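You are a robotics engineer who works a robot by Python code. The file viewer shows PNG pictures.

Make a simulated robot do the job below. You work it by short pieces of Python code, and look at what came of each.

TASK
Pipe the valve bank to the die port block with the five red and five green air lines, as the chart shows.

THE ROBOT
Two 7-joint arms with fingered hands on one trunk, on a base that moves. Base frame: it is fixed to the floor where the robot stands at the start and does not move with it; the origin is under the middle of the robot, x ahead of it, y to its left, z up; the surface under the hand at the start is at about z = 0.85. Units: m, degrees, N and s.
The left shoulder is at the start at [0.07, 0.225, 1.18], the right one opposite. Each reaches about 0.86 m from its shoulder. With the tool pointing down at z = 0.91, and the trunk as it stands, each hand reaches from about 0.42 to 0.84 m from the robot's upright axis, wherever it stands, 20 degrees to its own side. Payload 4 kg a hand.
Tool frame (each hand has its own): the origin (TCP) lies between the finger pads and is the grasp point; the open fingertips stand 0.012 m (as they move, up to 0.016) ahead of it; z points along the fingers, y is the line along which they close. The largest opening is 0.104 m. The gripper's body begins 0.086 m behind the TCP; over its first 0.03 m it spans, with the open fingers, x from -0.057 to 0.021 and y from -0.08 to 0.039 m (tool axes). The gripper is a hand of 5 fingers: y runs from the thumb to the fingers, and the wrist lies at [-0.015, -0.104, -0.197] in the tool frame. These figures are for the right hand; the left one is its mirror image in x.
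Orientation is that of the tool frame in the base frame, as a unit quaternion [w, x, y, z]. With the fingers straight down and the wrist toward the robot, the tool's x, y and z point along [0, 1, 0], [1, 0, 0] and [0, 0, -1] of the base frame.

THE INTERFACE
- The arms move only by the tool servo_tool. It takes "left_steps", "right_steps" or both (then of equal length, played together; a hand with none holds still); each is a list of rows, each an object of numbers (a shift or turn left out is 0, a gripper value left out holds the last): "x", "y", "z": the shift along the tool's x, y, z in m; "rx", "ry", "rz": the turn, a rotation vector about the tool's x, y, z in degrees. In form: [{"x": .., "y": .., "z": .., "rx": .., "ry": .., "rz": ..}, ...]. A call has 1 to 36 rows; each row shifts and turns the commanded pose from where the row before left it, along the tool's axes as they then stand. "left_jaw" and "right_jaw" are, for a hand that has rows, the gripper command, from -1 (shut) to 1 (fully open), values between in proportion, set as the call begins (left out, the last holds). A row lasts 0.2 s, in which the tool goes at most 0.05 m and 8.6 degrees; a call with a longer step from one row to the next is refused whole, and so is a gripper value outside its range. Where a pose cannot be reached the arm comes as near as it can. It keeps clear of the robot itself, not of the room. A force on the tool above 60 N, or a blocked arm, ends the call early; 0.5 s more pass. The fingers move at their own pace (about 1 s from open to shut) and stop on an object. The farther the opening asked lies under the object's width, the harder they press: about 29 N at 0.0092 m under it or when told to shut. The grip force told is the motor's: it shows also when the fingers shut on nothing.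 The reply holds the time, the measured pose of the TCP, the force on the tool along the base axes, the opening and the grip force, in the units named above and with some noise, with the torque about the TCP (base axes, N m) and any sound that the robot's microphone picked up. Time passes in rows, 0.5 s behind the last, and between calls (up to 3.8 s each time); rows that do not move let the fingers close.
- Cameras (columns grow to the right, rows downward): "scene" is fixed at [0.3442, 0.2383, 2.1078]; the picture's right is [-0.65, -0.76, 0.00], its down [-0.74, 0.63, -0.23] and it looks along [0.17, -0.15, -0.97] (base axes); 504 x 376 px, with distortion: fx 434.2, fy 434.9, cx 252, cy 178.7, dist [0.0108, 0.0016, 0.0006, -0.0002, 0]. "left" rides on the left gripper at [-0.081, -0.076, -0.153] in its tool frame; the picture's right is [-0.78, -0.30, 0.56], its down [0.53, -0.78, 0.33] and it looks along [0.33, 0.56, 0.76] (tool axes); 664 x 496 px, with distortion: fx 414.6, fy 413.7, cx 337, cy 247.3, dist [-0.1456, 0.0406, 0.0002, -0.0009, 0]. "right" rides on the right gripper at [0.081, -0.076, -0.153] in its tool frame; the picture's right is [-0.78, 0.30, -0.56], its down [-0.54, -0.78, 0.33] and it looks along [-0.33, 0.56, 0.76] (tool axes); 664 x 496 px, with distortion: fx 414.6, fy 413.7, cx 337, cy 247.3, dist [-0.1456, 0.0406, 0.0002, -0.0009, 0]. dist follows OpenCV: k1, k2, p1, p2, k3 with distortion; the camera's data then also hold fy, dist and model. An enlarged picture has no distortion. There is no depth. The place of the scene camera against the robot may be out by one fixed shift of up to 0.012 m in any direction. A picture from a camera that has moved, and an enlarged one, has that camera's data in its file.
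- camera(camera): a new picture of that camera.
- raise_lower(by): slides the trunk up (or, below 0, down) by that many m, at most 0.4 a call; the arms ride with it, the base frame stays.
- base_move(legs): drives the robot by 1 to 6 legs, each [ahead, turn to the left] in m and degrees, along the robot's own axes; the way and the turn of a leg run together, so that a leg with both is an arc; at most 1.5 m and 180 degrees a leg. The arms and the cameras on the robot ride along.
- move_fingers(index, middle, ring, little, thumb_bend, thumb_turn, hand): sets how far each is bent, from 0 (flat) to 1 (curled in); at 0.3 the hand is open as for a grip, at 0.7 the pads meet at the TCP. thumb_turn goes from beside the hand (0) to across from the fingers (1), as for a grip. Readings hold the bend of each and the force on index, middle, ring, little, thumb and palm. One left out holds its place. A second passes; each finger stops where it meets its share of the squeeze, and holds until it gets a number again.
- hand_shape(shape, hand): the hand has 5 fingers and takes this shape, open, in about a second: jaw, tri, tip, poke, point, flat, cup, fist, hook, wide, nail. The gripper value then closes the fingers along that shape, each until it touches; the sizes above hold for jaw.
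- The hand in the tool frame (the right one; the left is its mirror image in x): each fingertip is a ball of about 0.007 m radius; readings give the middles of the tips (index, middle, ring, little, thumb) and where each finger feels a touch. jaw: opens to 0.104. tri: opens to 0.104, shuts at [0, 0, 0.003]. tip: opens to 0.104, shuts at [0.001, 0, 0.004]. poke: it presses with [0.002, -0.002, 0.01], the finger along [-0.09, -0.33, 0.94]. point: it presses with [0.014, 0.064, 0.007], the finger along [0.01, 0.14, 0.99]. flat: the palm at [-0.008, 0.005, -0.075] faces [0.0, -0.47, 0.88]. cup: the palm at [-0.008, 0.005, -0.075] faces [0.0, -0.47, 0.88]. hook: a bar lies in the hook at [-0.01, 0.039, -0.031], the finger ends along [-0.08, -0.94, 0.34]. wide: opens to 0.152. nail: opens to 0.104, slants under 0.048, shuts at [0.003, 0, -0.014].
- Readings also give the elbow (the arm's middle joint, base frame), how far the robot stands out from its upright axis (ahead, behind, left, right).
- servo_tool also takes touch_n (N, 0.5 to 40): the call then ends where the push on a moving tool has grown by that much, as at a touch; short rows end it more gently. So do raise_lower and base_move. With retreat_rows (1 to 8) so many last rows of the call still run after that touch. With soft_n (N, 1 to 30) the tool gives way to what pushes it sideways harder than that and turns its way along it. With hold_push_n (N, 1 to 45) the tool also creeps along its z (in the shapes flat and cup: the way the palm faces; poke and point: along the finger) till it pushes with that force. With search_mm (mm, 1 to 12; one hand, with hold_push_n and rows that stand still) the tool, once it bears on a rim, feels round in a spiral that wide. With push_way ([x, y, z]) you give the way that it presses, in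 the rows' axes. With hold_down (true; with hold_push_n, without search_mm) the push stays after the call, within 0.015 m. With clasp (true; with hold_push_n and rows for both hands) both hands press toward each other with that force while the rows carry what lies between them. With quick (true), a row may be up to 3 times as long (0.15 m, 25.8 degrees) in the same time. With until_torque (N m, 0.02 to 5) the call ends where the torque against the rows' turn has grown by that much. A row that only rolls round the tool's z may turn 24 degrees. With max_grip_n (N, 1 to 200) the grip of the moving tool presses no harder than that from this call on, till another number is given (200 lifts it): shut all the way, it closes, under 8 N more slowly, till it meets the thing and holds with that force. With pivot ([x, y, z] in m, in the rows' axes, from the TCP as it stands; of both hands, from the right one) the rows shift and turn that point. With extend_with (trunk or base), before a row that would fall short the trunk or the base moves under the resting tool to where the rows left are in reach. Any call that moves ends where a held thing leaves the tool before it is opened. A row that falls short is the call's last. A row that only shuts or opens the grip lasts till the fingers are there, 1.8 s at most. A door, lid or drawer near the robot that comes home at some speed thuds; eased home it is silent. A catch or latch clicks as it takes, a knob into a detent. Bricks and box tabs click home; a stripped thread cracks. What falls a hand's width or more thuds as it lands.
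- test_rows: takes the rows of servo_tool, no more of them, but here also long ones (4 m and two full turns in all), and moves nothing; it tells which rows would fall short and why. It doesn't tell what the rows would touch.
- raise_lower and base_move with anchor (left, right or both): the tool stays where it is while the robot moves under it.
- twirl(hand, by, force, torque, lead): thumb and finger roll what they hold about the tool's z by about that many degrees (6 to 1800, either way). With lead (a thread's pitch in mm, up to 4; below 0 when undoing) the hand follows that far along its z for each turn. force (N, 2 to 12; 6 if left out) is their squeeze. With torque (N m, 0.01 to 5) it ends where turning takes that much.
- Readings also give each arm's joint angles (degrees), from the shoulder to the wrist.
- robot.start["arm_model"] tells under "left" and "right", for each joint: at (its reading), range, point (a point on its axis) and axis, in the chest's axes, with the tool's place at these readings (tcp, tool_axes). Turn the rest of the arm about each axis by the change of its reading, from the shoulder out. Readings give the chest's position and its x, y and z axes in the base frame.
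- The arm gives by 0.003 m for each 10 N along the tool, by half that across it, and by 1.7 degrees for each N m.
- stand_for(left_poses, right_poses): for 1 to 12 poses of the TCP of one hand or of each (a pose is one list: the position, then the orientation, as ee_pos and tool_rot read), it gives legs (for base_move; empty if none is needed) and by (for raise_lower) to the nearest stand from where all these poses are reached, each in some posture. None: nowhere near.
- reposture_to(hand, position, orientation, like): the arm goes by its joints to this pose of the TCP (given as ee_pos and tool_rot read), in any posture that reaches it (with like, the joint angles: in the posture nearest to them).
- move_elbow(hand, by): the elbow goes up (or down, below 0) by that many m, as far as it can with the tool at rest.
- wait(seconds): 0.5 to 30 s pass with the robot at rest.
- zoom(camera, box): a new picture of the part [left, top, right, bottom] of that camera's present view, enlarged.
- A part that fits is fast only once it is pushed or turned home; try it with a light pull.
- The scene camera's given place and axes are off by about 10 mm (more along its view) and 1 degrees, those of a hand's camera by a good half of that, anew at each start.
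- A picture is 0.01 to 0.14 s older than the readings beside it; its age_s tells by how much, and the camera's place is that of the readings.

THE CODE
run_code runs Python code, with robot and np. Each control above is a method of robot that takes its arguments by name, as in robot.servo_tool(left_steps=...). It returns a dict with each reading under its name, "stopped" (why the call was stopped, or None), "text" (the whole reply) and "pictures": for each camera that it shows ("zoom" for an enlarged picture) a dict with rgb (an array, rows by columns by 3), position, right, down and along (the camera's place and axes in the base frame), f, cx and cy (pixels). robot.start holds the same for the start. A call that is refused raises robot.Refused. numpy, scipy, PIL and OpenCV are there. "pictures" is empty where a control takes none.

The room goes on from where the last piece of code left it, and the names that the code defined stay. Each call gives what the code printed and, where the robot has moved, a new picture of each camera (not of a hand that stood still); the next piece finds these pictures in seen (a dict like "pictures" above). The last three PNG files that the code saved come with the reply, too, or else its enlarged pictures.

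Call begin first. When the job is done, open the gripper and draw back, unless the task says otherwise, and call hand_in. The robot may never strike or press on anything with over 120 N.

Request:
begin()

```text
The code runs in /workdir/runs/start0.
time_s: 0.0
left_ee_pos: [0.5211, 0.2912, 1.1753]
left_tool_rot: [0.0, 0.707, 0.707, 0.0]
left_ft_force: [0.7, -0.8, -0.3]
left_torque: [-0.02, 0.0, 0.01]
left_grip_width: 0.1035
left_finger_force: 0.0
left_shape: jaw
left_bend: [0.3, 0.3, 0.3, 0.3, 0.3, 0.97]
left_finger forces: [0.0, 0.0, 0.0, 0.0, 0.1, 0.0]
left_fingertips: [[-0.0057, 0.0578, 0.0029], [0.0104, 0.059, 0.004], [0.0282, 0.0598, 0.0], [0.0431, 0.0568, -0.0189], [0.0002, -0.0593, 0.0014]]
left_joint angles: [75.6, 49.8, -31.6, 108.9, 64.1, -111.8, 37.7]
left_elbow: [0.2881, 0.4714, 1.1436]
right_ee_pos: [0.5327, -0.0843, 1.1208]
right_tool_rot: [0.0, 0.707, 0.707, 0.001]
right_ft_force: [0.2, 0.2, 0.1]
right_torque: [0.0, 0.0, 0.0]
right_grip_width: 0.1037
right_finger_force: 0.0
right_shape: jaw
right_bend: [0.3, 0.3, 0.3, 0.3, 0.3, 0.97]
right_finger forces: [0.0, 0.1, 0.0, 0.0, 0.0, 0.0]
right_fingertips: [[0.0057, 0.0581, 0.0029], [-0.0107, 0.0593, 0.0039], [-0.0275, 0.0581, 0.0], [-0.0431, 0.0571, -0.0189], [-0.0006, -0.0587, 0.0012]]
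right_joint angles: [92.8, 31.1, -67.8, 109.3, -116.7, 101.6, -110.3]
right_elbow: [0.3596, -0.3794, 1.2022]
trunk travel left (down, up): [-0.675, 0.265]
robot x, y, heading: [-0.0001, 0.0016, 0.1]
stands out: [0.608, 0.27, 0.552, 0.452]
chest position: [0.0003, -0.0004, 1.1792]
chest axes: [[1.0, 0.0, -0.0002], [0.0, 1.0, -0.0001], [0.0002, 0.0001, 1.0]]
at 0 s; pictures: scene, right, left
```

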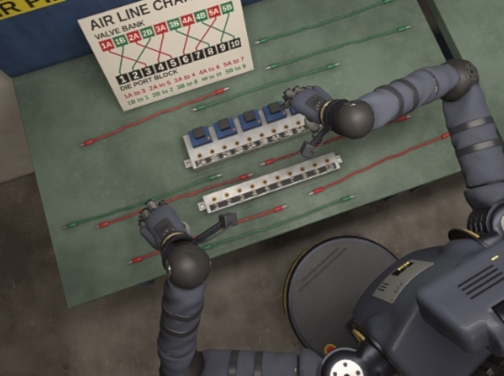

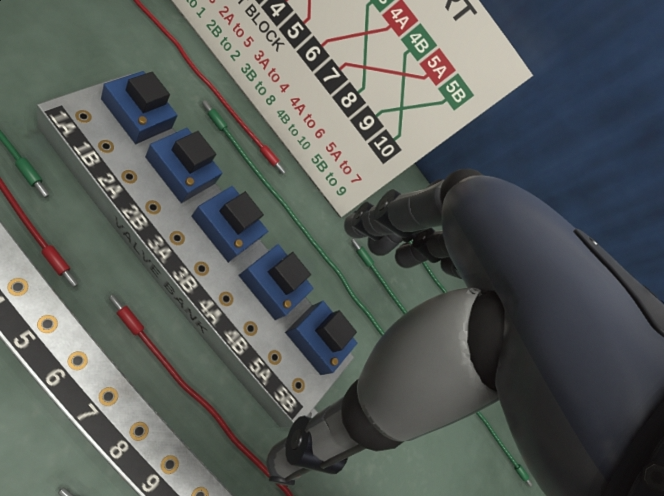

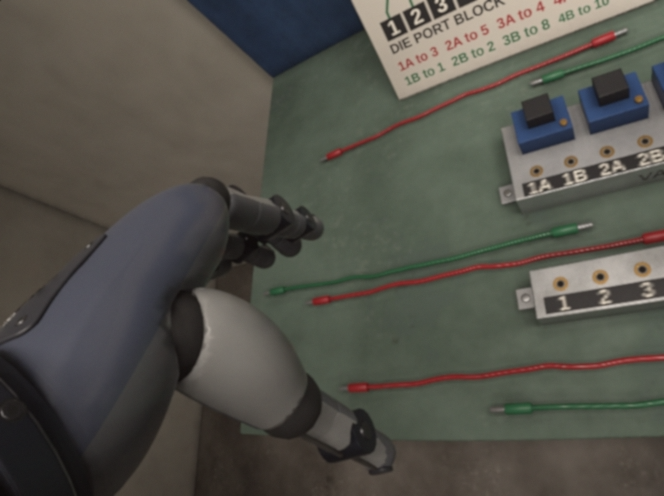

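```python
import json
print(robot.start.keys())
for k,v in robot.start.items():
    if k not in('pictures','text'): print(k, v)
for c,p in robot.start['pictures'].items():
    print(c,{k:(v if k!='rgb' else v.shape) for k,v in p.items()})
r=robot.zoom(camera='scene',box=[70,0,270,130])
from PIL import Image
Image.fromarray(r['pictures']['zoom']['rgb']).save('a.png')
print({k:(v if k!='rgb' else v.shape) for k,v in r['pictures']['zoom'].items()})
r=robot.zoom(camera='scene',box=[40,80,300,290])
Image.fromarray(r['pictures']['zoom']['rgb']).save('b.png')
r=robot.zoom(camera='scene',box=[220,0,480,240])
Image.fromarray(r['pictures']['zoom']['rgb']).save('c.png')
```

```text
dict_keys(['stopped', 'text', 'time_s', 'left_ee_pos', 'left_tool_rot', 'left_ft_force', 'left_torque', 'left_grip_width', 'left_finger_force', 'left_shape', 'left_bend', 'left_finger forces', 'left_fingertips', 'left_joint angles', 'left_elbow', 'right_ee_pos', 'right_tool_rot', 'right_ft_force', 'right_torque', 'right_grip_width', 'right_finger_force', 'right_shape', 'right_bend', 'right_finger forces', 'right_fingertips', 'right_joint angles', 'right_elbow', 'trunk travel left (down, up)', 'robot x, y, heading', 'stands out', 'chest position', 'chest axes', 'pictures', 'arm_model'])
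stopped None
time_s 0.0
left_ee_pos [0.5211, 0.2912, 1.1753]
left_tool_rot [0.0, 0.707, 0.707, 0.0]
left_ft_force [0.7, -0.8, -0.3]
left_torque [-0.02, 0.0, 0.01]
left_grip_width 0.1035
left_finger_force 0.0
left_shape jaw
left_bend [0.3, 0.3, 0.3, 0.3, 0.3, 0.97]
left_finger forces [0.0, 0.0, 0.0, 0.0, 0.1, 0.0]
left_fingertips [[-0.0057, 0.0578, 0.0029], [0.0104, 0.059, 0.004], [0.0282, 0.0598, 0.0], [0.0431, 0.0568, -0.0189], [0.0002, -0.0593, 0.0014]]
left_joint angles [75.6, 49.8, -31.6, 108.9, 64.1, -111.8, 37.7]
left_elbow [0.2881, 0.4714, 1.1436]
right_ee_pos [0.5327, -0.0843, 1.1208]
right_tool_rot [0.0, 0.707, 0.707, 0.001]
right_ft_force [0.2, 0.2, 0.1]
right_torque [0.0, 0.0, 0.0]
right_grip_width 0.1037
right_finger_force 0.0
right_shape jaw
right_bend [0.3, 0.3, 0.3, 0.3, 0.3, 0.97]
right_finger forces [0.0, 0.1, 0.0, 0.0, 0.0, 0.0]
right_fingertips [[0.0057, 0.0581, 0.0029], [-0.0107, 0.0593, 0.0039], [-0.0275, 0.0581, 0.0], [-0.0431, 0.0571, -0.0189], [-0.0006, -0.0587, 0.0012]]
right_joint angles [92.8, 31.1, -67.8, 109.3, -116.7, 101.6, -110.3]
right_elbow [0.3596, -0.3794, 1.2022]
trunk travel left (down, up) [-0.675, 0.265]
robot x, y, heading [-0.0001, 0.0016, 0.1]
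stands out [0.608, 0.27, 0.552, 0.452]
chest position [0.0003, -0.0004, 1.1792]
chest axes [[1.0, 0.0, -0.0002], [0.0, 1.0, -0.0001], [0.0002, 0.0001, 1.0]]
arm_model {'left': {'at': [75.65, 49.83, -31.57, 108.94, 64.14, -111.8, 37.69], 'range': [[-66.0, 170.0], [-23.0, 147.0], [-147.0, 147.0], [2.0, 144.0], [-164.0, 164.0], [-115.0, 115.0], [-172.0, 172.0]], 'point': [[0.0698, 0.1549, 0.0001], [0.0698, 0.2249, 0.0001], [0.1316, 0.3006, -0.0157], [0.288, 0.4703, -0.0381], [0.3398, 0.4263, 0.0369], [0.4163, 0.3066, 0.1927], [0.4494, 0.3066, 0.1487]], 'axis': [[0.0, -1.0, -0.0001], [0.2477, -0.0001, 0.9688], [-0.625, -0.7641, 0.1597], [0.501, -0.5496, -0.6685], [-0.3634, 0.5675, -0.7389], [-0.4882, -0.7914, -0.3678], [-0.6018, 0.0001, 0.7987]], 'slides': [False, False, False, False, False, False, False], 'tcp': [0.5208, 0.2916, -0.0046], 'tool_axes': [[0.0, 1.0, -0.0002], [1.0, 0.0, 0.0], [0.0, -0.0002, -1.0]]}, 'right': {'at': [92.75, 31.09, -67.8, 109.34, -116.72, 101.56, -110.27], 'range': [[-66.0, 170.0], [-23.0, 147.0], [-147.0, 147.0], [2.0, 144.0], [-164.0, 164.0], [-115.0, 115.0], [-172.0, 172.0]], 'point': [[0.0698, -0.1551, 0.0001], [0.0698, -0.2251, 0.0001], [0.1544, -0.2762, 0.0041], [0.3612, -0.3797, 0.0217], [0.3953, -0.293, 0.0612], [0.427, -0.0992, 0.138], [0.4601, -0.0992, 0.0941]], 'axis': [[0.0, -1.0, -0.0001], [0.0482, 0.0001, -0.9988], [0.8553, -0.5164, 0.0412], [-0.2395, -0.3236, 0.9154], [0.1503, 0.9191, 0.3642], [-0.7491, 0.3462, -0.5647], [0.602, 0.0, -0.7985]], 'slides': [False, False, False, False, False, False, False], 'tcp': [0.5315, -0.0842, -0.0592], 'tool_axes': [[-0.0001, 1.0, -0.0001], [1.0, 0.0001, 0.0002], [0.0002, -0.0001, -1.0]]}}
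scene {'position': array([0.3442, 0.2383, 2.1078]), 'right': array([-0.6495, -0.7604,  0.    ]), 'down': array([-0.7402,  0.6323, -0.2287]), 'along': array([ 0.1739, -0.1485, -0.9735]), 'f': 434.2, 'cx': 252.0, 'cy': 178.7, 'fy': 434.9, 'dist': array([ 0.0108,  0.0016,  0.0006, -0.0002,  0.    ]), 'model': 'radial', 'age_s': 0.129, 'rgb': (376, 504, 3)}
right {'position': array([ 0.4551, -0.0022,  1.273 ]), 'right': array([ 0.2952, -0.7755,  0.5581]), 'down': array([-0.7765, -0.5351, -0.3327]), 'along': array([ 0.5566, -0.3351, -0.7602]), 'f': 414.6, 'cx': 337.0, 'cy': 247.3, 'fy': 413.7, 'dist': array([-0.1456,  0.0406,  0.0002, -0.0009,  0.    ]), 'model': 'radial', 'age_s': 0.132, 'rgb': (496, 664, 3)}
left {'position': array([0.4445, 0.21  , 1.3284]), 'right': array([-0.2982, -0.7756, -0.5564]), 'down': array([-0.7762,  0.5363, -0.3317]), 'along': array([ 0.5556,  0.3329, -0.7619]), 'f': 414.6, 'cx': 337.0, 'cy': 247.3, 'fy': 413.7, 'dist': array([-0.1456,  0.0406,  0.0002, -0.0009,  0.    ]), 'model': 'radial', 'age_s': 0.124, 'rgb': (496, 664, 3)}
{'position': array([0.3442, 0.2383, 2.1078]), 'right': array([-0.6495, -0.7604,  0.    ]), 'down': array([-0.7402,  0.6323, -0.2287]), 'along': array([ 0.1739, -0.1485, -0.9735]), 'f': 1096.4, 'cx': 458.5, 'cy': 474.5, 'age_s': 0.129, 'rgb': (376, 504, 3)}
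at 0 s; pictures: a.png, b.png, c.png
```

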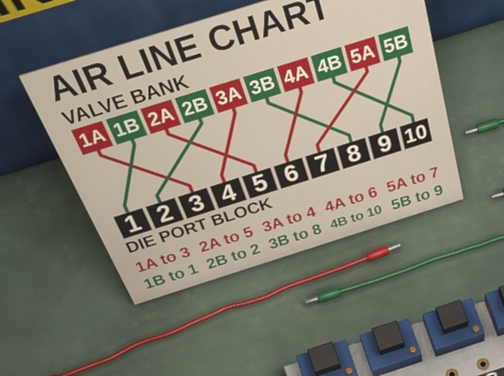

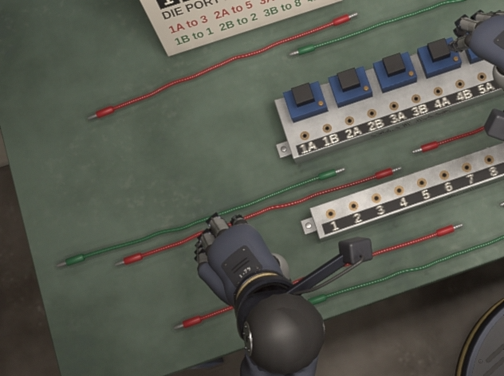

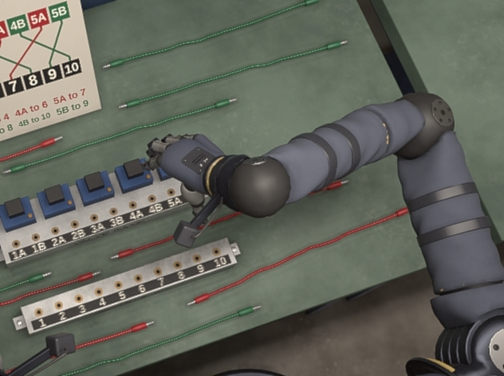

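```python
import cv2, os
from scipy.spatial.transform import Rotation as Rot
np.set_printoptions(precision=4,suppress=True,linewidth=150)
def K_(p): return np.array([[p['f'],0,p['cx']],[0,p.get('fy',p['f']),p['cy']],[0,0,1.]])
def Rc_(p):
    R=np.array([p['right'],p['down'],p['along']]).T
    return R
def ray(p,uv):
    uv=np.array(uv,float).reshape(-1,1,2)
    d=np.array(p.get('dist',np.zeros(5)),float)
    xy=cv2.undistortPointsIter(uv,K_(p),d,None,None,(cv2.TERM_CRITERIA_COUNT|cv2.TERM_CRITERIA_EPS,50,1e-9)).reshape(-1,2)
    v=np.c_[xy,np.ones(len(xy))]@Rc_(p).T
    return v/np.linalg.norm(v,axis=1,keepdims=True)
def onz(p,uv,z):
    v=ray(p,uv); t=(z-p['position'][2])/v[:,2]
    o=p['position']+v*t[:,None]
    return o[0] if len(o)==1 else o
def proj(p,P):
    P=np.array(P,float).reshape(-1,3)
    c=(P-p['position'])@Rc_(p)
    d=np.array(p.get('dist',np.zeros(5)),float)
    x=c[:,0]/c[:,2];y=c[:,1]/c[:,2];r2=x*x+y*y
    k=1+d[0]*r2+d[1]*r2*r2+d[4]*r2**3
    xd=x*k+2*d[2]*x*y+d[3]*(r2+2*x*x); yd=y*k+d[2]*(r2+2*y*y)+2*d[3]*x*y
    uv=np.c_[p['f']*xd+p['cx'],p.get('fy',p['f'])*yd+p['cy']]
    uv[c[:,2]<=0]=-1e4
    return uv
def tri(obs):
    A=np.zeros((3,3));b=np.zeros(3);L=[]
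    for p,uv in obs:
        v=ray(p,uv)[0];M=np.eye(3)-np.outer(v,v);A+=M;b+=M@p['position'];L.append((M,p['position']))
    X=np.linalg.solve(A,b)
    return X,[round(float(np.linalg.norm(M@(X-o))),4) for M,o in L]
def ortho(p,z,xr,yr,res=0.001,grid=0.05):
    # picture: up=+x, right=-y
    xs=np.arange(xr[1],xr[0],-res); ys=np.arange(yr[1],yr[0],-res)
    X,Y=np.meshgrid(xs,ys,indexing='ij')
    uv=proj(p,np.c_[X.ravel(),Y.ravel(),np.full(X.size,z)]).astype(np.float32).reshape(X.shape+(2,))
    im=cv2.remap(p['rgb'],uv[...,0],uv[...,1],cv2.INTER_CUBIC)
    if grid:
        for x in np.arange(np.ceil(xr[0]/grid)*grid,xr[1],grid):
            r=int(round((xr[1]-x)/res)); cv2.line(im,(0,r),(8,r),(255,255,0),1); cv2.putText(im,'%.2f'%x,(10,r+4),0,0.35,(255,255,0),1)
        for y in np.arange(np.ceil(yr[0]/grid)*grid,yr[1],grid):
            c=int(round((yr[1]-y)/res)); cv2.line(im,(c,0),(c,8),(255,255,0),1); cv2.putText(im,'%.2f'%y,(c-14,20),0,0.35,(255,255,0),1)
    return im
def save(im,n): Image.fromarray(im).save(n)
P0=robot.start['pictures']
save(ortho(P0['scene'],0.85,(0.2,1.1),(-0.7,0.7),0.0013,0.1),'a.png')
r=robot.zoom(camera='right',box=[0,220,220,385]); save(r['pictures']['zoom']['rgb'],'b.png')
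r=robot.zoom(camera='right',box=[30,60,250,225]); save(r['pictures']['zoom']['rgb'],'c.png')
```

```text
at 0 s; pictures: a.png, b.png, c.png
```

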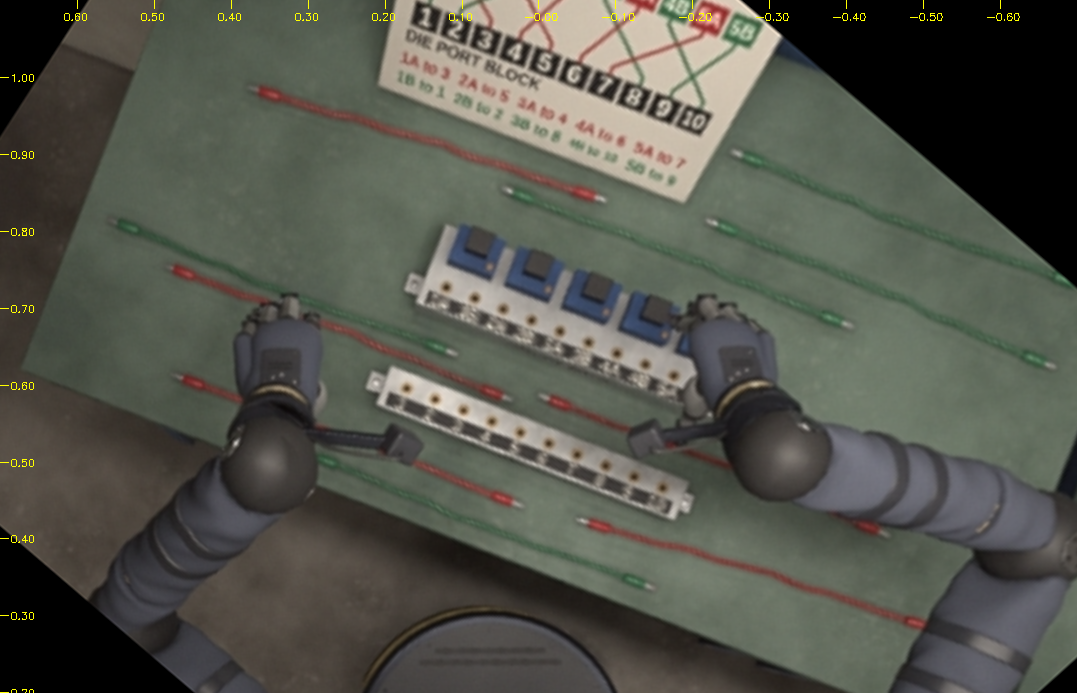

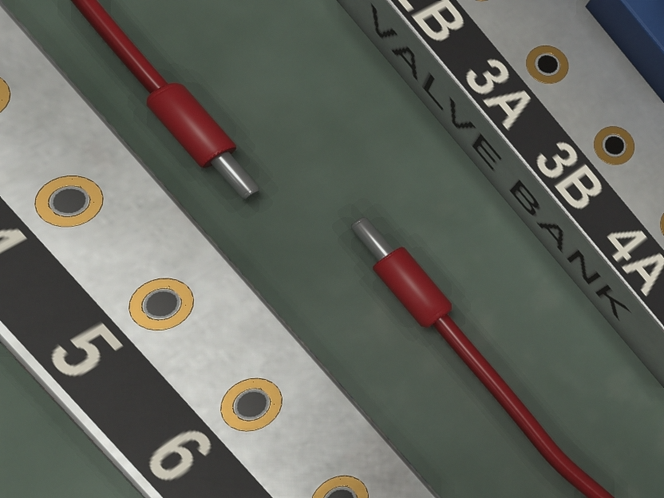

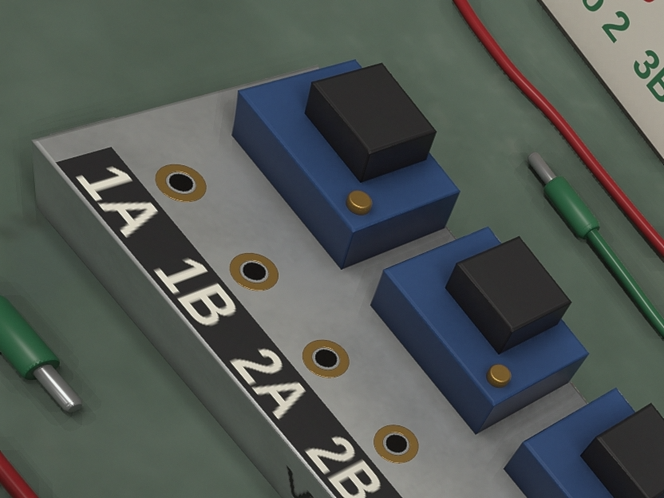

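```python
R_,L_,S_=P0['right'],P0['left'],P0['scene']
print('1A',tri([(R_,(84,116)),(L_,(537,171))]))
print('1B',tri([(R_,(106,146)),(L_,(571,161))]))
print('2A',tri([(R_,(129,177)),(L_,(607,151))]))
print('2B',tri([(R_,(153,207)),(L_,(645,141))]))
print('green tip',tri([(R_,(45,194)),(L_,(592,226))]))
print('red tip',tri([(R_,(283,172)),(L_,(626,32))]))
for uv in [(18,287),(47,323),(77,360),(108,396),(139,431),(170,464)]:
    print(onz(R_,uv,0.88))
for uv in [(560,284),(600,276),(642,269)]:
    print(onz(L_,uv,0.88))
r=robot.zoom(camera='left',box=[480,60,664,340]); save(r['pictures']['zoom']['rgb'],'b.png')
print(os.listdir('.'))
```

```text
1A (array([0.7009, 0.1361, 0.8767]), [0.0001, 0.0001])
1B (array([0.6869, 0.1002, 0.8763]), [0.0006, 0.0006])
2A (array([0.6731, 0.0639, 0.8744]), [0.0011, 0.0011])
2B (array([0.6594, 0.0275, 0.8731]), [0.0007, 0.0007])
green tip (array([0.6217, 0.1213, 0.8429]), [0.0001, 0.0001])
red tip (array([ 0.8301, -0.0791,  0.8318]), [0.0017, 0.0017])
[0.5263 0.0782 0.88  ]
[0.5123 0.043  0.88  ]
[0.4975 0.007  0.88  ]
[ 0.483  -0.0294  0.88  ]
[ 0.4683 -0.0658  0.88  ]
[ 0.4541 -0.1021  0.88  ]
[0.5725 0.1881 0.88  ]
[0.5592 0.1517 0.88  ]
[0.5446 0.1163 0.88  ]
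['now.json', '.link', '.new', 'a.png', '.mark', 'c.png', '.shown', 'printed.txt', 'pics', 'b.png']
at 0 s; pictures: b.png
```

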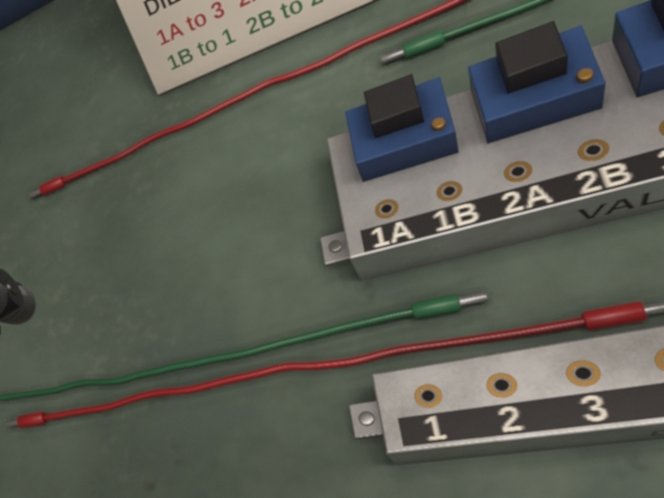

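```python
ST=dict(robot.start)
def upd(r):
    for k,v in r.items():
        if k not in ('pictures',): ST[k]=v
    return r
def q2R(q): return Rot.from_quat([q[1],q[2],q[3],q[0]]).as_matrix()
def R2q(R):
    q=Rot.from_matrix(R).as_quat(); return [float(q[3]),float(q[0]),float(q[1]),float(q[2])]
def pose(h): return np.array(ST[h+'_ee_pos']),q2R(ST[h+'_tool_rot'])
def rows_to(p0,R0,p1,R1,step=0.03,ang=7.0,n=None):
    rv=Rot.from_matrix(R0.T@R1).as_rotvec()
    d=np.array(p1)-p0
    if n is None: n=max(1,int(np.ceil(np.linalg.norm(d)/step)),int(np.ceil(np.degrees(np.linalg.norm(rv))/ang)))
    rows=[];R=R0.copy();dR=Rot.from_rotvec(rv/n).as_matrix()
    for i in range(n):
        t=R.T@(d/n); r=np.degrees(rv/n)
        rows.append(dict(x=float(t[0]),y=float(t[1]),z=float(t[2]),rx=float(r[0]),ry=float(r[1]),rz=float(r[2])))
        R=R@dR
    return rows
def servo(h,rows,jaw=None,**kw):
    r=None
    for i in range(0,len(rows),36):
        a={h+'_steps':rows[i:i+36]}
        if jaw is not None: a[h+'_jaw']=jaw
        r=upd(robot.servo_tool(**a,**kw))
        if r['stopped']: print('STOPPED',r['stopped']); break
    return r
def fingers(h):
    print(h,ST[h+'_shape'],'w',ST[h+'_grip_width'],'F',ST[h+'_finger_force'],'bend',ST[h+'_bend'],'ff',ST[h+'_finger forces']); print('   tips',ST[h+'_fingertips'])
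r=upd(robot.hand_shape(shape='tip',hand='right')); print(r['text'])
for j in (0,-0.5,-0.8,-1):
    r=servo('right',[{}]*3,jaw=j); fingers('right')
r=upd(robot.hand_shape(shape='nail',hand='left'))
for j in (0,-0.5,-0.8,-1):
    r=servo('left',[{}]*3,jaw=j); fingers('left')
print(r['text']); print(r['pictures'].keys())
```

```text
time_s: 0.9
left_ee_pos: [0.5211, 0.2912, 1.1753]
left_tool_rot: [0.0, 0.707, 0.707, 0.0]
left_ft_force: [0.2, 0.1, 0.2]
left_torque: [0.02, 0.0, -0.05]
left_grip_width: 0.1035
left_finger_force: 0.0
left_shape: jaw
left_bend: [0.3, 0.3, 0.3, 0.3, 0.3, 0.97]
left_finger forces: [0.1, 0.0, 0.0, 0.0, 0.0, 0.0]
left_fingertips: [[-0.0057, 0.0578, 0.0029], [0.0104, 0.059, 0.004], [0.0282, 0.0598, 0.0], [0.0431, 0.0568, -0.0189], [0.0002, -0.0593, 0.0014]]
left_joint angles: [75.6, 49.8, -31.6, 108.9, 64.1, -111.8, 37.7]
left_elbow: [0.2881, 0.4714, 1.1436]
right_ee_pos: [0.5326, -0.0843, 1.1208]
right_tool_rot: [0.0, 0.707, 0.707, 0.001]
right_ft_force: [0.4, -0.2, -0.4]
right_torque: [-0.03, -0.01, 0.02]
right_grip_width: 0.1031
right_finger_force: 0.0
right_shape: tip
right_bend: [0.31, 0.9, 0.92, 0.92, 0.3, 0.97]
right_finger forces: [0.0, 0.0, 0.0, 0.0, 0.0, 0.0]
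right_fingertips: [[0.0011, 0.0584, 0.0025], [-0.0089, -0.0031, -0.0418], [-0.0255, -0.0081, -0.0491], [-0.0372, -0.0088, -0.0546], [-0.0006, -0.0587, 0.0012]]
right_joint angles: [92.8, 31.1, -67.8, 109.3, -116.7, 101.6, -110.2]
right_elbow: [0.3596, -0.3794, 1.2022]
trunk travel left (down, up): [-0.675, 0.265]
robot x, y, heading: [-0.0001, 0.0016, 0.1]
stands out: [0.599, 0.27, 0.552, 0.452]
chest position: [0.0003, -0.0004, 1.1792]
chest axes: [[1.0, 0.0, -0.0001], [0.0, 1.0, -0.0001], [0.0001, 0.0001, 1.0]]
right tip w 0.0499 F 0.1 bend [0.5, 0.93, 0.95, 0.96, 0.51, 1.0] ff [0.0, 0.0, 0.0, 0.1, 0.1, 0.1]
   tips [[0.0009, 0.0331, 0.0048], [-0.0101, -0.0041, -0.0467], [-0.0249, -0.0067, -0.055], [-0.0363, -0.0082, -0.062], [-0.0003, -0.0341, 0.0032]]
right tip w 0.0256 F 0.1 bend [0.6, 0.93, 0.95, 0.96, 0.61, 1.0] ff [0.1, 0.0, 0.1, 0.1, 0.0, 0.1]
   tips [[-0.0003, 0.0207, 0.0047], [-0.0086, -0.0023, -0.0471], [-0.0249, -0.0067, -0.055], [-0.0357, -0.0082, -0.0622], [-0.001, -0.0209, 0.0034]]
right tip w 0.0096 F 0.0 bend [0.66, 0.93, 0.95, 0.97, 0.66, 1.0] ff [0.0, 0.0, 0.0, 0.0, 0.1, 0.0]
   tips [[0.0007, 0.0111, 0.0042], [-0.0093, -0.0035, -0.0467], [-0.0253, -0.0074, -0.0562], [-0.0357, -0.0082, -0.0622], [0.0001, -0.0128, 0.0027]]
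right tip w 0.0 F 29.1 bend [0.77, 0.96, 0.98, 1.0, 0.75, 1.0] ff [0.0, 0.1, 0.0, 0.0, 0.0, 0.0]
   tips [[0.0053, -0.0143, -0.0046], [-0.0087, -0.002, -0.0521], [-0.0247, -0.0069, -0.0601], [-0.0358, -0.0072, -0.0663], [-0.006, 0.0093, -0.0039]]
left nail w 0.0523 F 0.1 bend [0.56, 0.93, 0.95, 0.96, 0.38, 1.0] ff [0.1, 0.0, 0.1, 0.1, 0.0, 0.0]
   tips [[-0.0002, 0.0332, -0.0114], [0.0087, -0.0044, -0.0472], [0.0251, -0.0075, -0.0553], [0.0357, -0.0075, -0.0617], [-0.0001, -0.034, -0.0117]]
left nail w 0.0263 F 0.1 bend [0.71, 0.93, 0.95, 0.96, 0.5, 1.0] ff [0.0, 0.1, 0.1, 0.0, 0.1, 0.0]
   tips [[-0.0021, 0.0203, -0.0135], [0.0087, -0.0044, -0.0472], [0.0251, -0.0075, -0.0553], [0.0375, -0.0084, -0.0615], [-0.0025, -0.0208, -0.0151]]
left nail w 0.0098 F 0.1 bend [0.74, 0.93, 0.95, 0.96, 0.5, 1.0] ff [0.1, 0.0, 0.0, 0.1, 0.1, 0.0]
   tips [[-0.0028, 0.0118, -0.0127], [0.0087, -0.0044, -0.0472], [0.0251, -0.0075, -0.0553], [0.0354, -0.008, -0.0624], [-0.0032, -0.0127, -0.0146]]
left nail w 0.0001 F 29.2 bend [0.77, 0.96, 0.98, 0.99, 0.51, 1.0] ff [0.0, 0.0, 0.1, 0.0, 0.1, 0.0]
   tips [[-0.0044, 0.0028, -0.0137], [0.0093, -0.0043, -0.0524], [0.0254, -0.0072, -0.0606], [0.0352, -0.0081, -0.0661], [-0.0015, -0.0063, -0.0145]]
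time_s: 14.7
left_ee_pos: [0.5211, 0.2912, 1.1753]
left_tool_rot: [0.0, 0.707, 0.707, 0.0]
left_ft_force: [0.1, 0.0, -0.3]
left_mean force: [0.2, 0.26, 0.1]
left_torque: [-0.01, -0.01, -0.02]
left_grip_width: 0.0001
left_finger_force: 29.2
left_shape: nail
left_bend: [0.77, 0.96, 0.98, 0.99, 0.51, 1.0]
left_finger forces: [0.0, 0.0, 0.1, 0.0, 0.1, 0.0]
left_fingertips: [[-0.0044, 0.0028, -0.0137], [0.0093, -0.0043, -0.0524], [0.0254, -0.0072, -0.0606], [0.0352, -0.0081, -0.0661], [-0.0015, -0.0063, -0.0145]]
left_joint angles: [75.7, 49.8, -31.6, 108.9, 64.1, -111.8, 37.7]
left_elbow: [0.2881, 0.4714, 1.1436]
right_ee_pos: [0.5327, -0.0843, 1.1208]
right_tool_rot: [0.0, 0.707, 0.707, 0.001]
right_ft_force: [0.2, -0.2, -1.0]
right_mean force: [-0.06, -0.16, 0.02]
right_torque: [0.02, 0.0, -0.01]
right_grip_width: 0.0
right_finger_force: 29.1
right_shape: tip
right_bend: [0.76, 0.97, 1.0, 1.0, 0.75, 1.0]
right_finger forces: [0.0, 0.1, 0.0, 0.0, 0.0, 0.0]
right_fingertips: [[0.0052, -0.013, -0.0039], [-0.009, 0.0, -0.054], [-0.0253, -0.0047, -0.0662], [-0.0372, -0.0052, -0.0712], [-0.0058, 0.0097, -0.0029]]
right_joint angles: [92.8, 31.1, -67.8, 109.3, -116.7, 101.6, -110.3]
right_elbow: [0.3596, -0.3794, 1.2022]
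left joints allow a turn about the tool's z of: [130.0, -130.0]
trunk travel left (down, up): [-0.675, 0.265]
robot x, y, heading: [-0.0001, 0.0016, 0.1]
stands out: [0.574, 0.27, 0.552, 0.452]
chest position: [0.0003, -0.0004, 1.1792]
chest axes: [[1.0, 0.0, -0.0002], [0.0, 1.0, -0.0001], [0.0002, 0.0001, 1.0]]
dict_keys([])
at 15 s; pictures: scene, right, left
```

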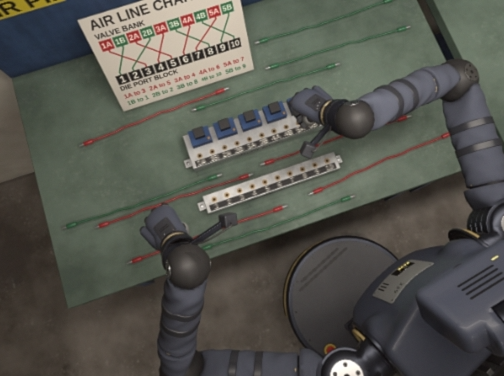

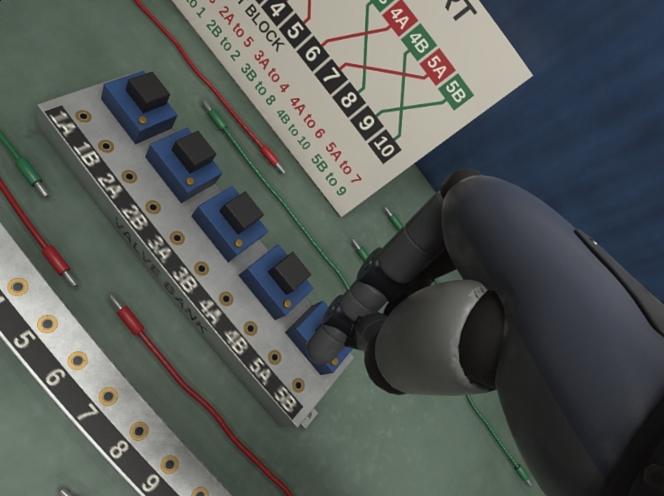

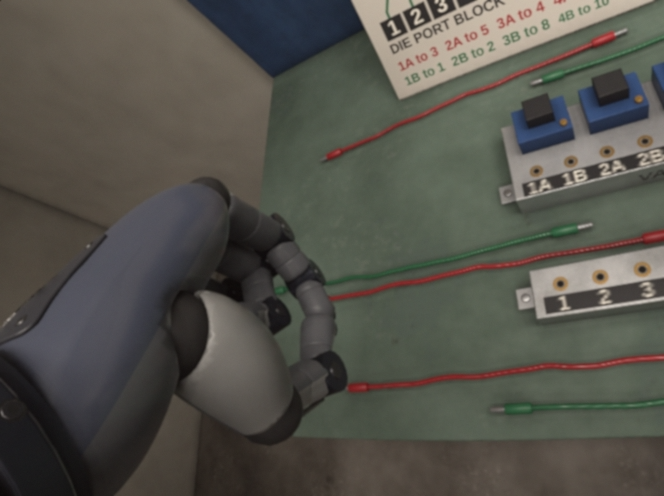

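```python
def move(h,p1,R1=None,jaw=None,step=0.035,ang=7.5,fix=0,**kw):
    p0,R0=pose(h)
    if R1 is None: R1=R0
    if p1 is None: p1=p0
    r=servo(h,rows_to(p0,R0,np.array(p1,float),R1,step,ang),jaw=jaw,**kw)
    for i in range(fix):
        if r['stopped']: break
        p0,R0=pose(h)
        if np.linalg.norm(p0-p1)<0.0003 and np.degrees(Rot.from_matrix(R0.T@R1).magnitude())<0.3: break
        r=servo(h,rows_to(p0,R0,np.array(p1,float),R1,step,ang))
    p0,R0=pose(h)
    e=np.linalg.norm(p0-p1); ea=np.degrees(Rot.from_matrix(R0.T@R1).magnitude())
    if (e>0.003 or ea>1.5) and not r['stopped']: print('MOVE ERR',h,round(e,4),round(ea,1), [l for l in r['text'].split('\n') if 'short' in l or 'reach' in l])
    return r
def test(h,p1,R1,p0=None,R0=None):
    if p0 is None: p0,R0=pose(h)
    rows=rows_to(p0,R0,np.array(p1,float),R1,0.05,8.5)
    if len(rows)>36: rows=rows_to(p0,R0,np.array(p1,float),R1,n=36)
    return robot.test_rows(**{h+'_steps':rows})
def snap(c):
    r=robot.camera(camera=c); p=r['pictures'][c]
    if c!='scene':
        if c+'_ee_pos' in r: upd(r)
        p['tp'],p['tR']=pose(c)
    return p
RD=np.array([[0,1,0],[1,0,0],[0,0,-1.]])
def Rz(a): return Rot.from_euler('z',a,degrees=True).as_matrix()
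def Rx(a): return Rot.from_euler('x',a,degrees=True).as_matrix()
def Ry(a): return Rot.from_euler('y',a,degrees=True).as_matrix()
servo('left',[{}]*2,jaw=-0.6); servo('right',[{}]*2,jaw=-0.6)
r=robot.camera(camera='right'); print(r.keys()); print(r['text'])
t=test('right',[0.55,-0.05,1.05],Rz(20)@RD); print(t['text']); print(t.keys())
p=snap('right'); 
print(p['tR'].T@(p['position']-p['tp']), p['tR'].T@Rc_(p))
```

```text
dict_keys(['stopped', 'text', 'taken', 'pictures'])
taken
every row is in reach
right fingertips at the last pose, as now bent (base frame): [[0.565, -0.044, 1.046], [0.549, -0.059, 1.097], [0.551, -0.076, 1.106], [0.554, -0.087, 1.112], [0.531, -0.056, 1.047]]
dict_keys(['stopped', 'text', 'every row is in reach', 'right fingertips at the last pose, as now bent (base frame)', 'pictures'])
[ 0.0823 -0.0775 -0.1523] [[-0.7746 -0.5356 -0.3363]
 [ 0.296  -0.777   0.5555]
 [-0.5588  0.3307  0.7604]]
at 17 s; pictures: scene, right, left
```

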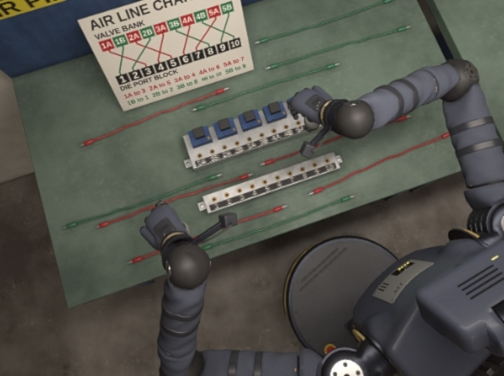

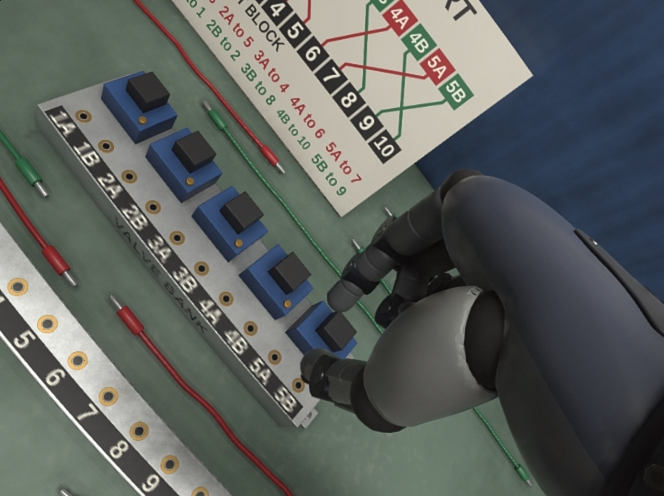

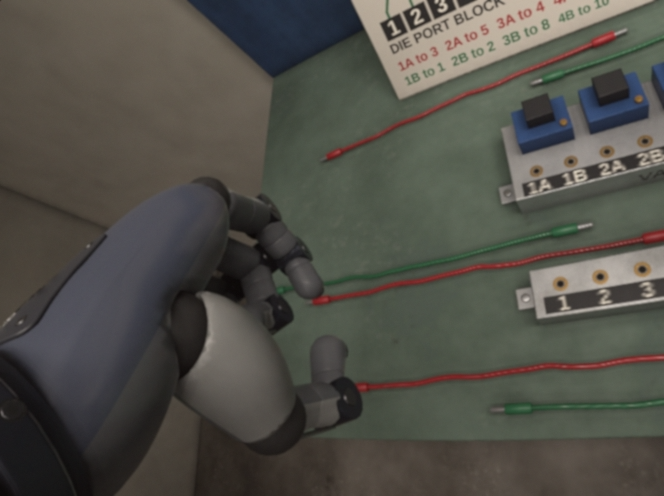

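```python
U=np.array([-0.364,-0.931,0]);U/=np.linalg.norm(U);V=np.array([-U[1],U[0],0]);Z=np.array([0,0,1.])
print(U,V)
move('left',[0.45,0.45,1.2])
CAL={'right':[], 'left':[]}
CAL['right'].append(snap('right'))
views=[([0.50,-0.05,1.08],Rz(0)@Rx(25)@Ry(20)@RD),
       ([0.55,0.06,1.06],Rz(20)@Rx(20)@Ry(15)@RD),
       ([0.56,0.08,1.08],Rz(55)@Rx(15)@Ry(15)@RD),
       ([0.58,-0.05,1.08],Rz(70)@Rx(10)@Ry(10)@RD),
       ([0.50,-0.02,1.10],Rz(-25)@Rx(25)@Ry(10)@RD),
       ([0.55,-0.02,1.06],Rz(0)@Rx(45)@Ry(10)@RD),
       ([0.50,0.05,1.10],Rz(0)@Rx(0)@Ry(10)@RD)]
for p1,R1 in views:
    t=test('right',p1,R1)
    if 'every row is in reach' not in t['text']: print(t['text']); continue
    move('right',p1,R1); upd(robot.wait(seconds=0.5))
    CAL['right'].append(snap('right')); print(ST['right_ee_pos'],ST['right_joint angles'],ST['chest position'])
def mosaic(ims,nc=2,s=1.0):
    ims=[cv2.resize(i,None,fx=s,fy=s,interpolation=cv2.INTER_AREA) if s!=1 else i for i in ims]
    H=max(i.shape[0] for i in ims);W=max(i.shape[1] for i in ims)
    nr=(len(ims)+nc-1)//nc; o=np.zeros((nr*H,nc*W,3),np.uint8)
    for k,i in enumerate(ims): o[(k//nc)*H:(k//nc)*H+i.shape[0],(k%nc)*W:(k%nc)*W+i.shape[1]]=i
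    return o
save(mosaic([p['rgb'] for p in CAL['right'][1:]],3,0.6),'a.png')
```

```text
[-0.3641 -0.9313  0.    ] [ 0.9313 -0.3641  0.    ]
[0.4987, -0.049, 1.0791] [78.2, 35.8, -57.6, 106.7, -99.1, 87.7, -110.1] [0.0003, -0.0005, 1.1792]
[0.5517, 0.0598, 1.0614] [82.6, 14.9, -64.6, 83.0, -102.8, 82.8, -132.1] [-0.0002, 0.0002, 1.1804]
MOVE ERR right 0.0035 2.6 []
[0.5587, 0.0774, 1.0786] [87.6, 4.2, -63.8, 62.2, -91.8, 88.4, -172.4] [-0.0001, 0.0005, 1.1804]
right hand would fall short: row 1, 2, 3 (row 1: joint 7 at its end (1 is at the shoulder); short by 0.041 m and 6.0 degrees; another posture of the arm reaches the last pose; with extend_with the robot looks for a place from which the rows are in reach)
right fingertips at the last pose, as now bent (base frame): [[0.583, -0.034, 1.073], [0.597, -0.051, 1.124], [0.612, -0.059, 1.131], [0.624, -0.063, 1.135], [0.572, -0.068, 1.08]]
[0.4994, -0.0182, 1.1006] [84.3, 28.4, -63.4, 117.2, -118.5, 100.1, -70.4] [-0.0003, -0.0006, 1.1816]
[0.5496, -0.0222, 1.0581] [66.7, 39.4, -56.2, 106.9, -107.8, 61.7, -108.5] [-0.0002, -0.0007, 1.1816]
[0.4991, 0.0499, 1.1003] [98.0, 10.2, -75.6, 94.9, -108.1, 101.6, -99.4] [-0.0005, -0.0008, 1.1796]
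at 32 s; pictures: scene, right, left, a.png
```

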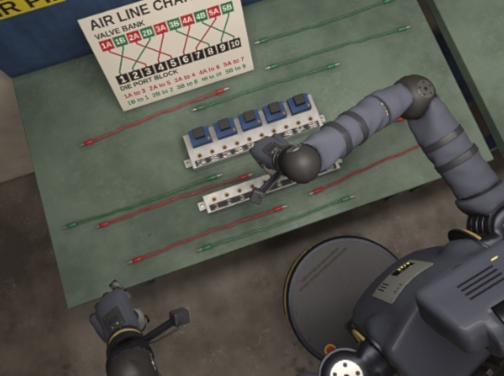

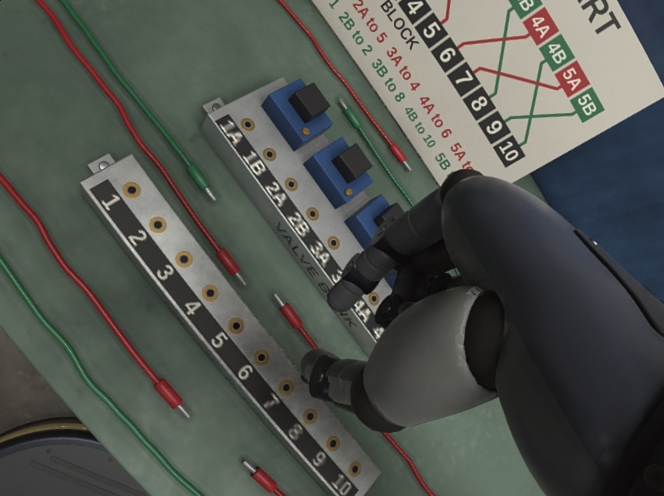

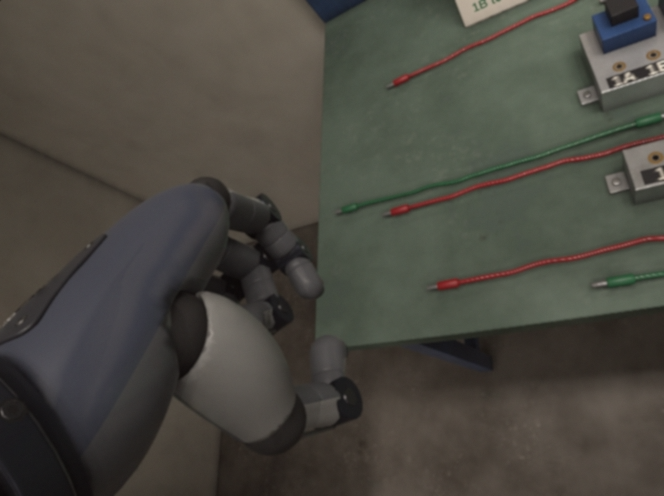

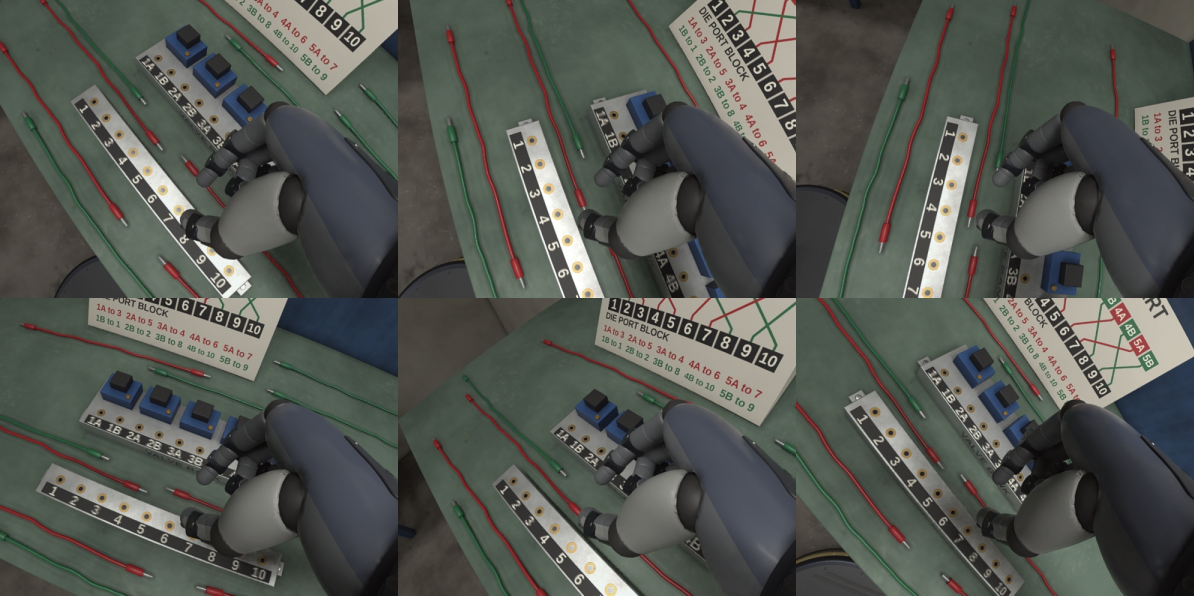

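```python
views=[([0.56,-0.15,1.03],Rz(0)@Rx(5)@Ry(20)@RD),
       ([0.58,-0.20,1.05],Rz(40)@Rx(5)@Ry(20)@RD),
       ([0.60,-0.16,1.03],Rz(-35)@Rx(5)@Ry(25)@RD),
       ([0.52,-0.22,1.03],Rz(-15)@Rx(45)@Ry(15)@RD),
       ([0.50,-0.20,1.08],Rz(-60)@Rx(15)@Ry(15)@RD)]
for p1,R1 in views:
    t=test('right',p1,R1)
    if 'every row is in reach' not in t['text']: print(t['text']); continue
    move('right',p1,R1); upd(robot.wait(seconds=0.5))
    CAL['right'].append(snap('right')); print(ST['right_ee_pos'],ST['right_joint angles'],ST['chest position'])
move('right',[0.42,-0.40,1.15],Rz(-20)@RD)
views=[([0.60,0.22,1.08],Rz(-20)@Rx(-20)@Ry(20)@RD),
       ([0.62,0.12,1.05],Rz(-20)@Rx(-10)@Ry(20)@RD),
       ([0.58,0.10,1.05],Rz(-50)@Rx(-20)@Ry(15)@RD),
       ([0.56,0.08,1.08],Rz(10)@Rx(-25)@Ry(15)@RD),
       ([0.58,0.18,1.03],Rz(-20)@Rx(-45)@Ry(10)@RD),
       ([0.62,0.24,1.03],Rz(30)@Rx(-5)@Ry(15)@RD),
       ([0.58,0.02,1.05],Rz(-30)@Rx(0)@Ry(15)@RD),
       ([0.62,0.25,1.05],Rz(-60)@Rx(0)@Ry(15)@RD)]
for p1,R1 in views:
    t=test('left',p1,R1)
    if 'every row is in reach' not in t['text']: print(t['text']); continue
    move('left',p1,R1); upd(robot.wait(seconds=0.5))
    CAL['left'].append(snap('left')); print(ST['left_ee_pos'],ST['left_joint angles'],ST['chest position'])
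save(mosaic([p['rgb'] for p in CAL['right'][7:]+CAL['left']],4,0.45),'a.png')
```

```text
[0.5621, -0.1505, 1.0296] [89.4, 39.2, -77.1, 93.5, -100.7, 88.6, -126.1] [0.0004, -0.0003, 1.1796]
right hand would fall short: row 5 (row 5: joint 7 at its end (1 is at the shoulder); short by 0.007 m and 5.0 degrees; another posture of the arm reaches the last pose; with extend_with the robot looks for a place from which the rows are in reach)
right fingertips at the last pose, as now bent (base frame): [[0.59, -0.189, 1.042], [0.598, -0.201, 1.096], [0.608, -0.214, 1.104], [0.617, -0.223, 1.109], [0.565, -0.212, 1.055]]
[0.598, -0.1604, 1.0303] [90.5, 34.4, -78.1, 82.7, -102.2, 95.5, -97.8] [0.0004, -0.0004, 1.1796]
[0.5198, -0.2189, 1.0304] [67.0, 74.0, -64.3, 113.1, -86.3, 47.3, -121.3] [-0.0008, 0.0001, 1.1802]
[0.5025, -0.2005, 1.0807] [94.2, 50.2, -74.6, 118.3, -106.0, 106.9, -54.9] [-0.0006, 0.0004, 1.1822]
[0.6008, 0.2179, 1.0789] [77.8, 35.7, -46.3, 69.8, 83.3, -99.7, 12.8] [-0.001, -0.0005, 1.1822]
[0.6179, 0.1208, 1.0489] [79.2, 23.8, -53.6, 70.4, 72.3, -96.4, 21.1] [0.0, -0.0007, 1.1811]
[0.5818, 0.1001, 1.0515] [76.8, 23.0, -49.6, 68.2, 87.5, -98.0, -4.5] [0.0013, 0.0003, 1.1776]
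[0.559, 0.0803, 1.0787] [71.8, 33.2, -48.4, 102.0, 66.9, -92.4, 71.0] [-0.0005, -0.0003, 1.1808]
[0.5802, 0.1793, 1.0299] [56.7, 40.6, -33.7, 79.6, 96.6, -82.0, 16.9] [-0.0003, -0.0002, 1.1807]
[0.6209, 0.2397, 1.0317] [74.7, 38.2, -53.9, 86.4, 55.4, -101.9, 65.4] [-0.0003, -0.0004, 1.1808]
MOVE ERR left 0.0033 0.5 []
[0.5779, 0.022, 1.049] [80.9, 16.1, -60.6, 83.0, 65.2, -95.8, 28.4] [-0.0005, -0.0003, 1.1812]
[0.6191, 0.2498, 1.0497] [79.2, 35.8, -52.6, 68.7, 81.4, -96.5, -31.1] [-0.0018, -0.0002, 1.1832]
at 61 s; pictures: scene, right, left, a.png
```

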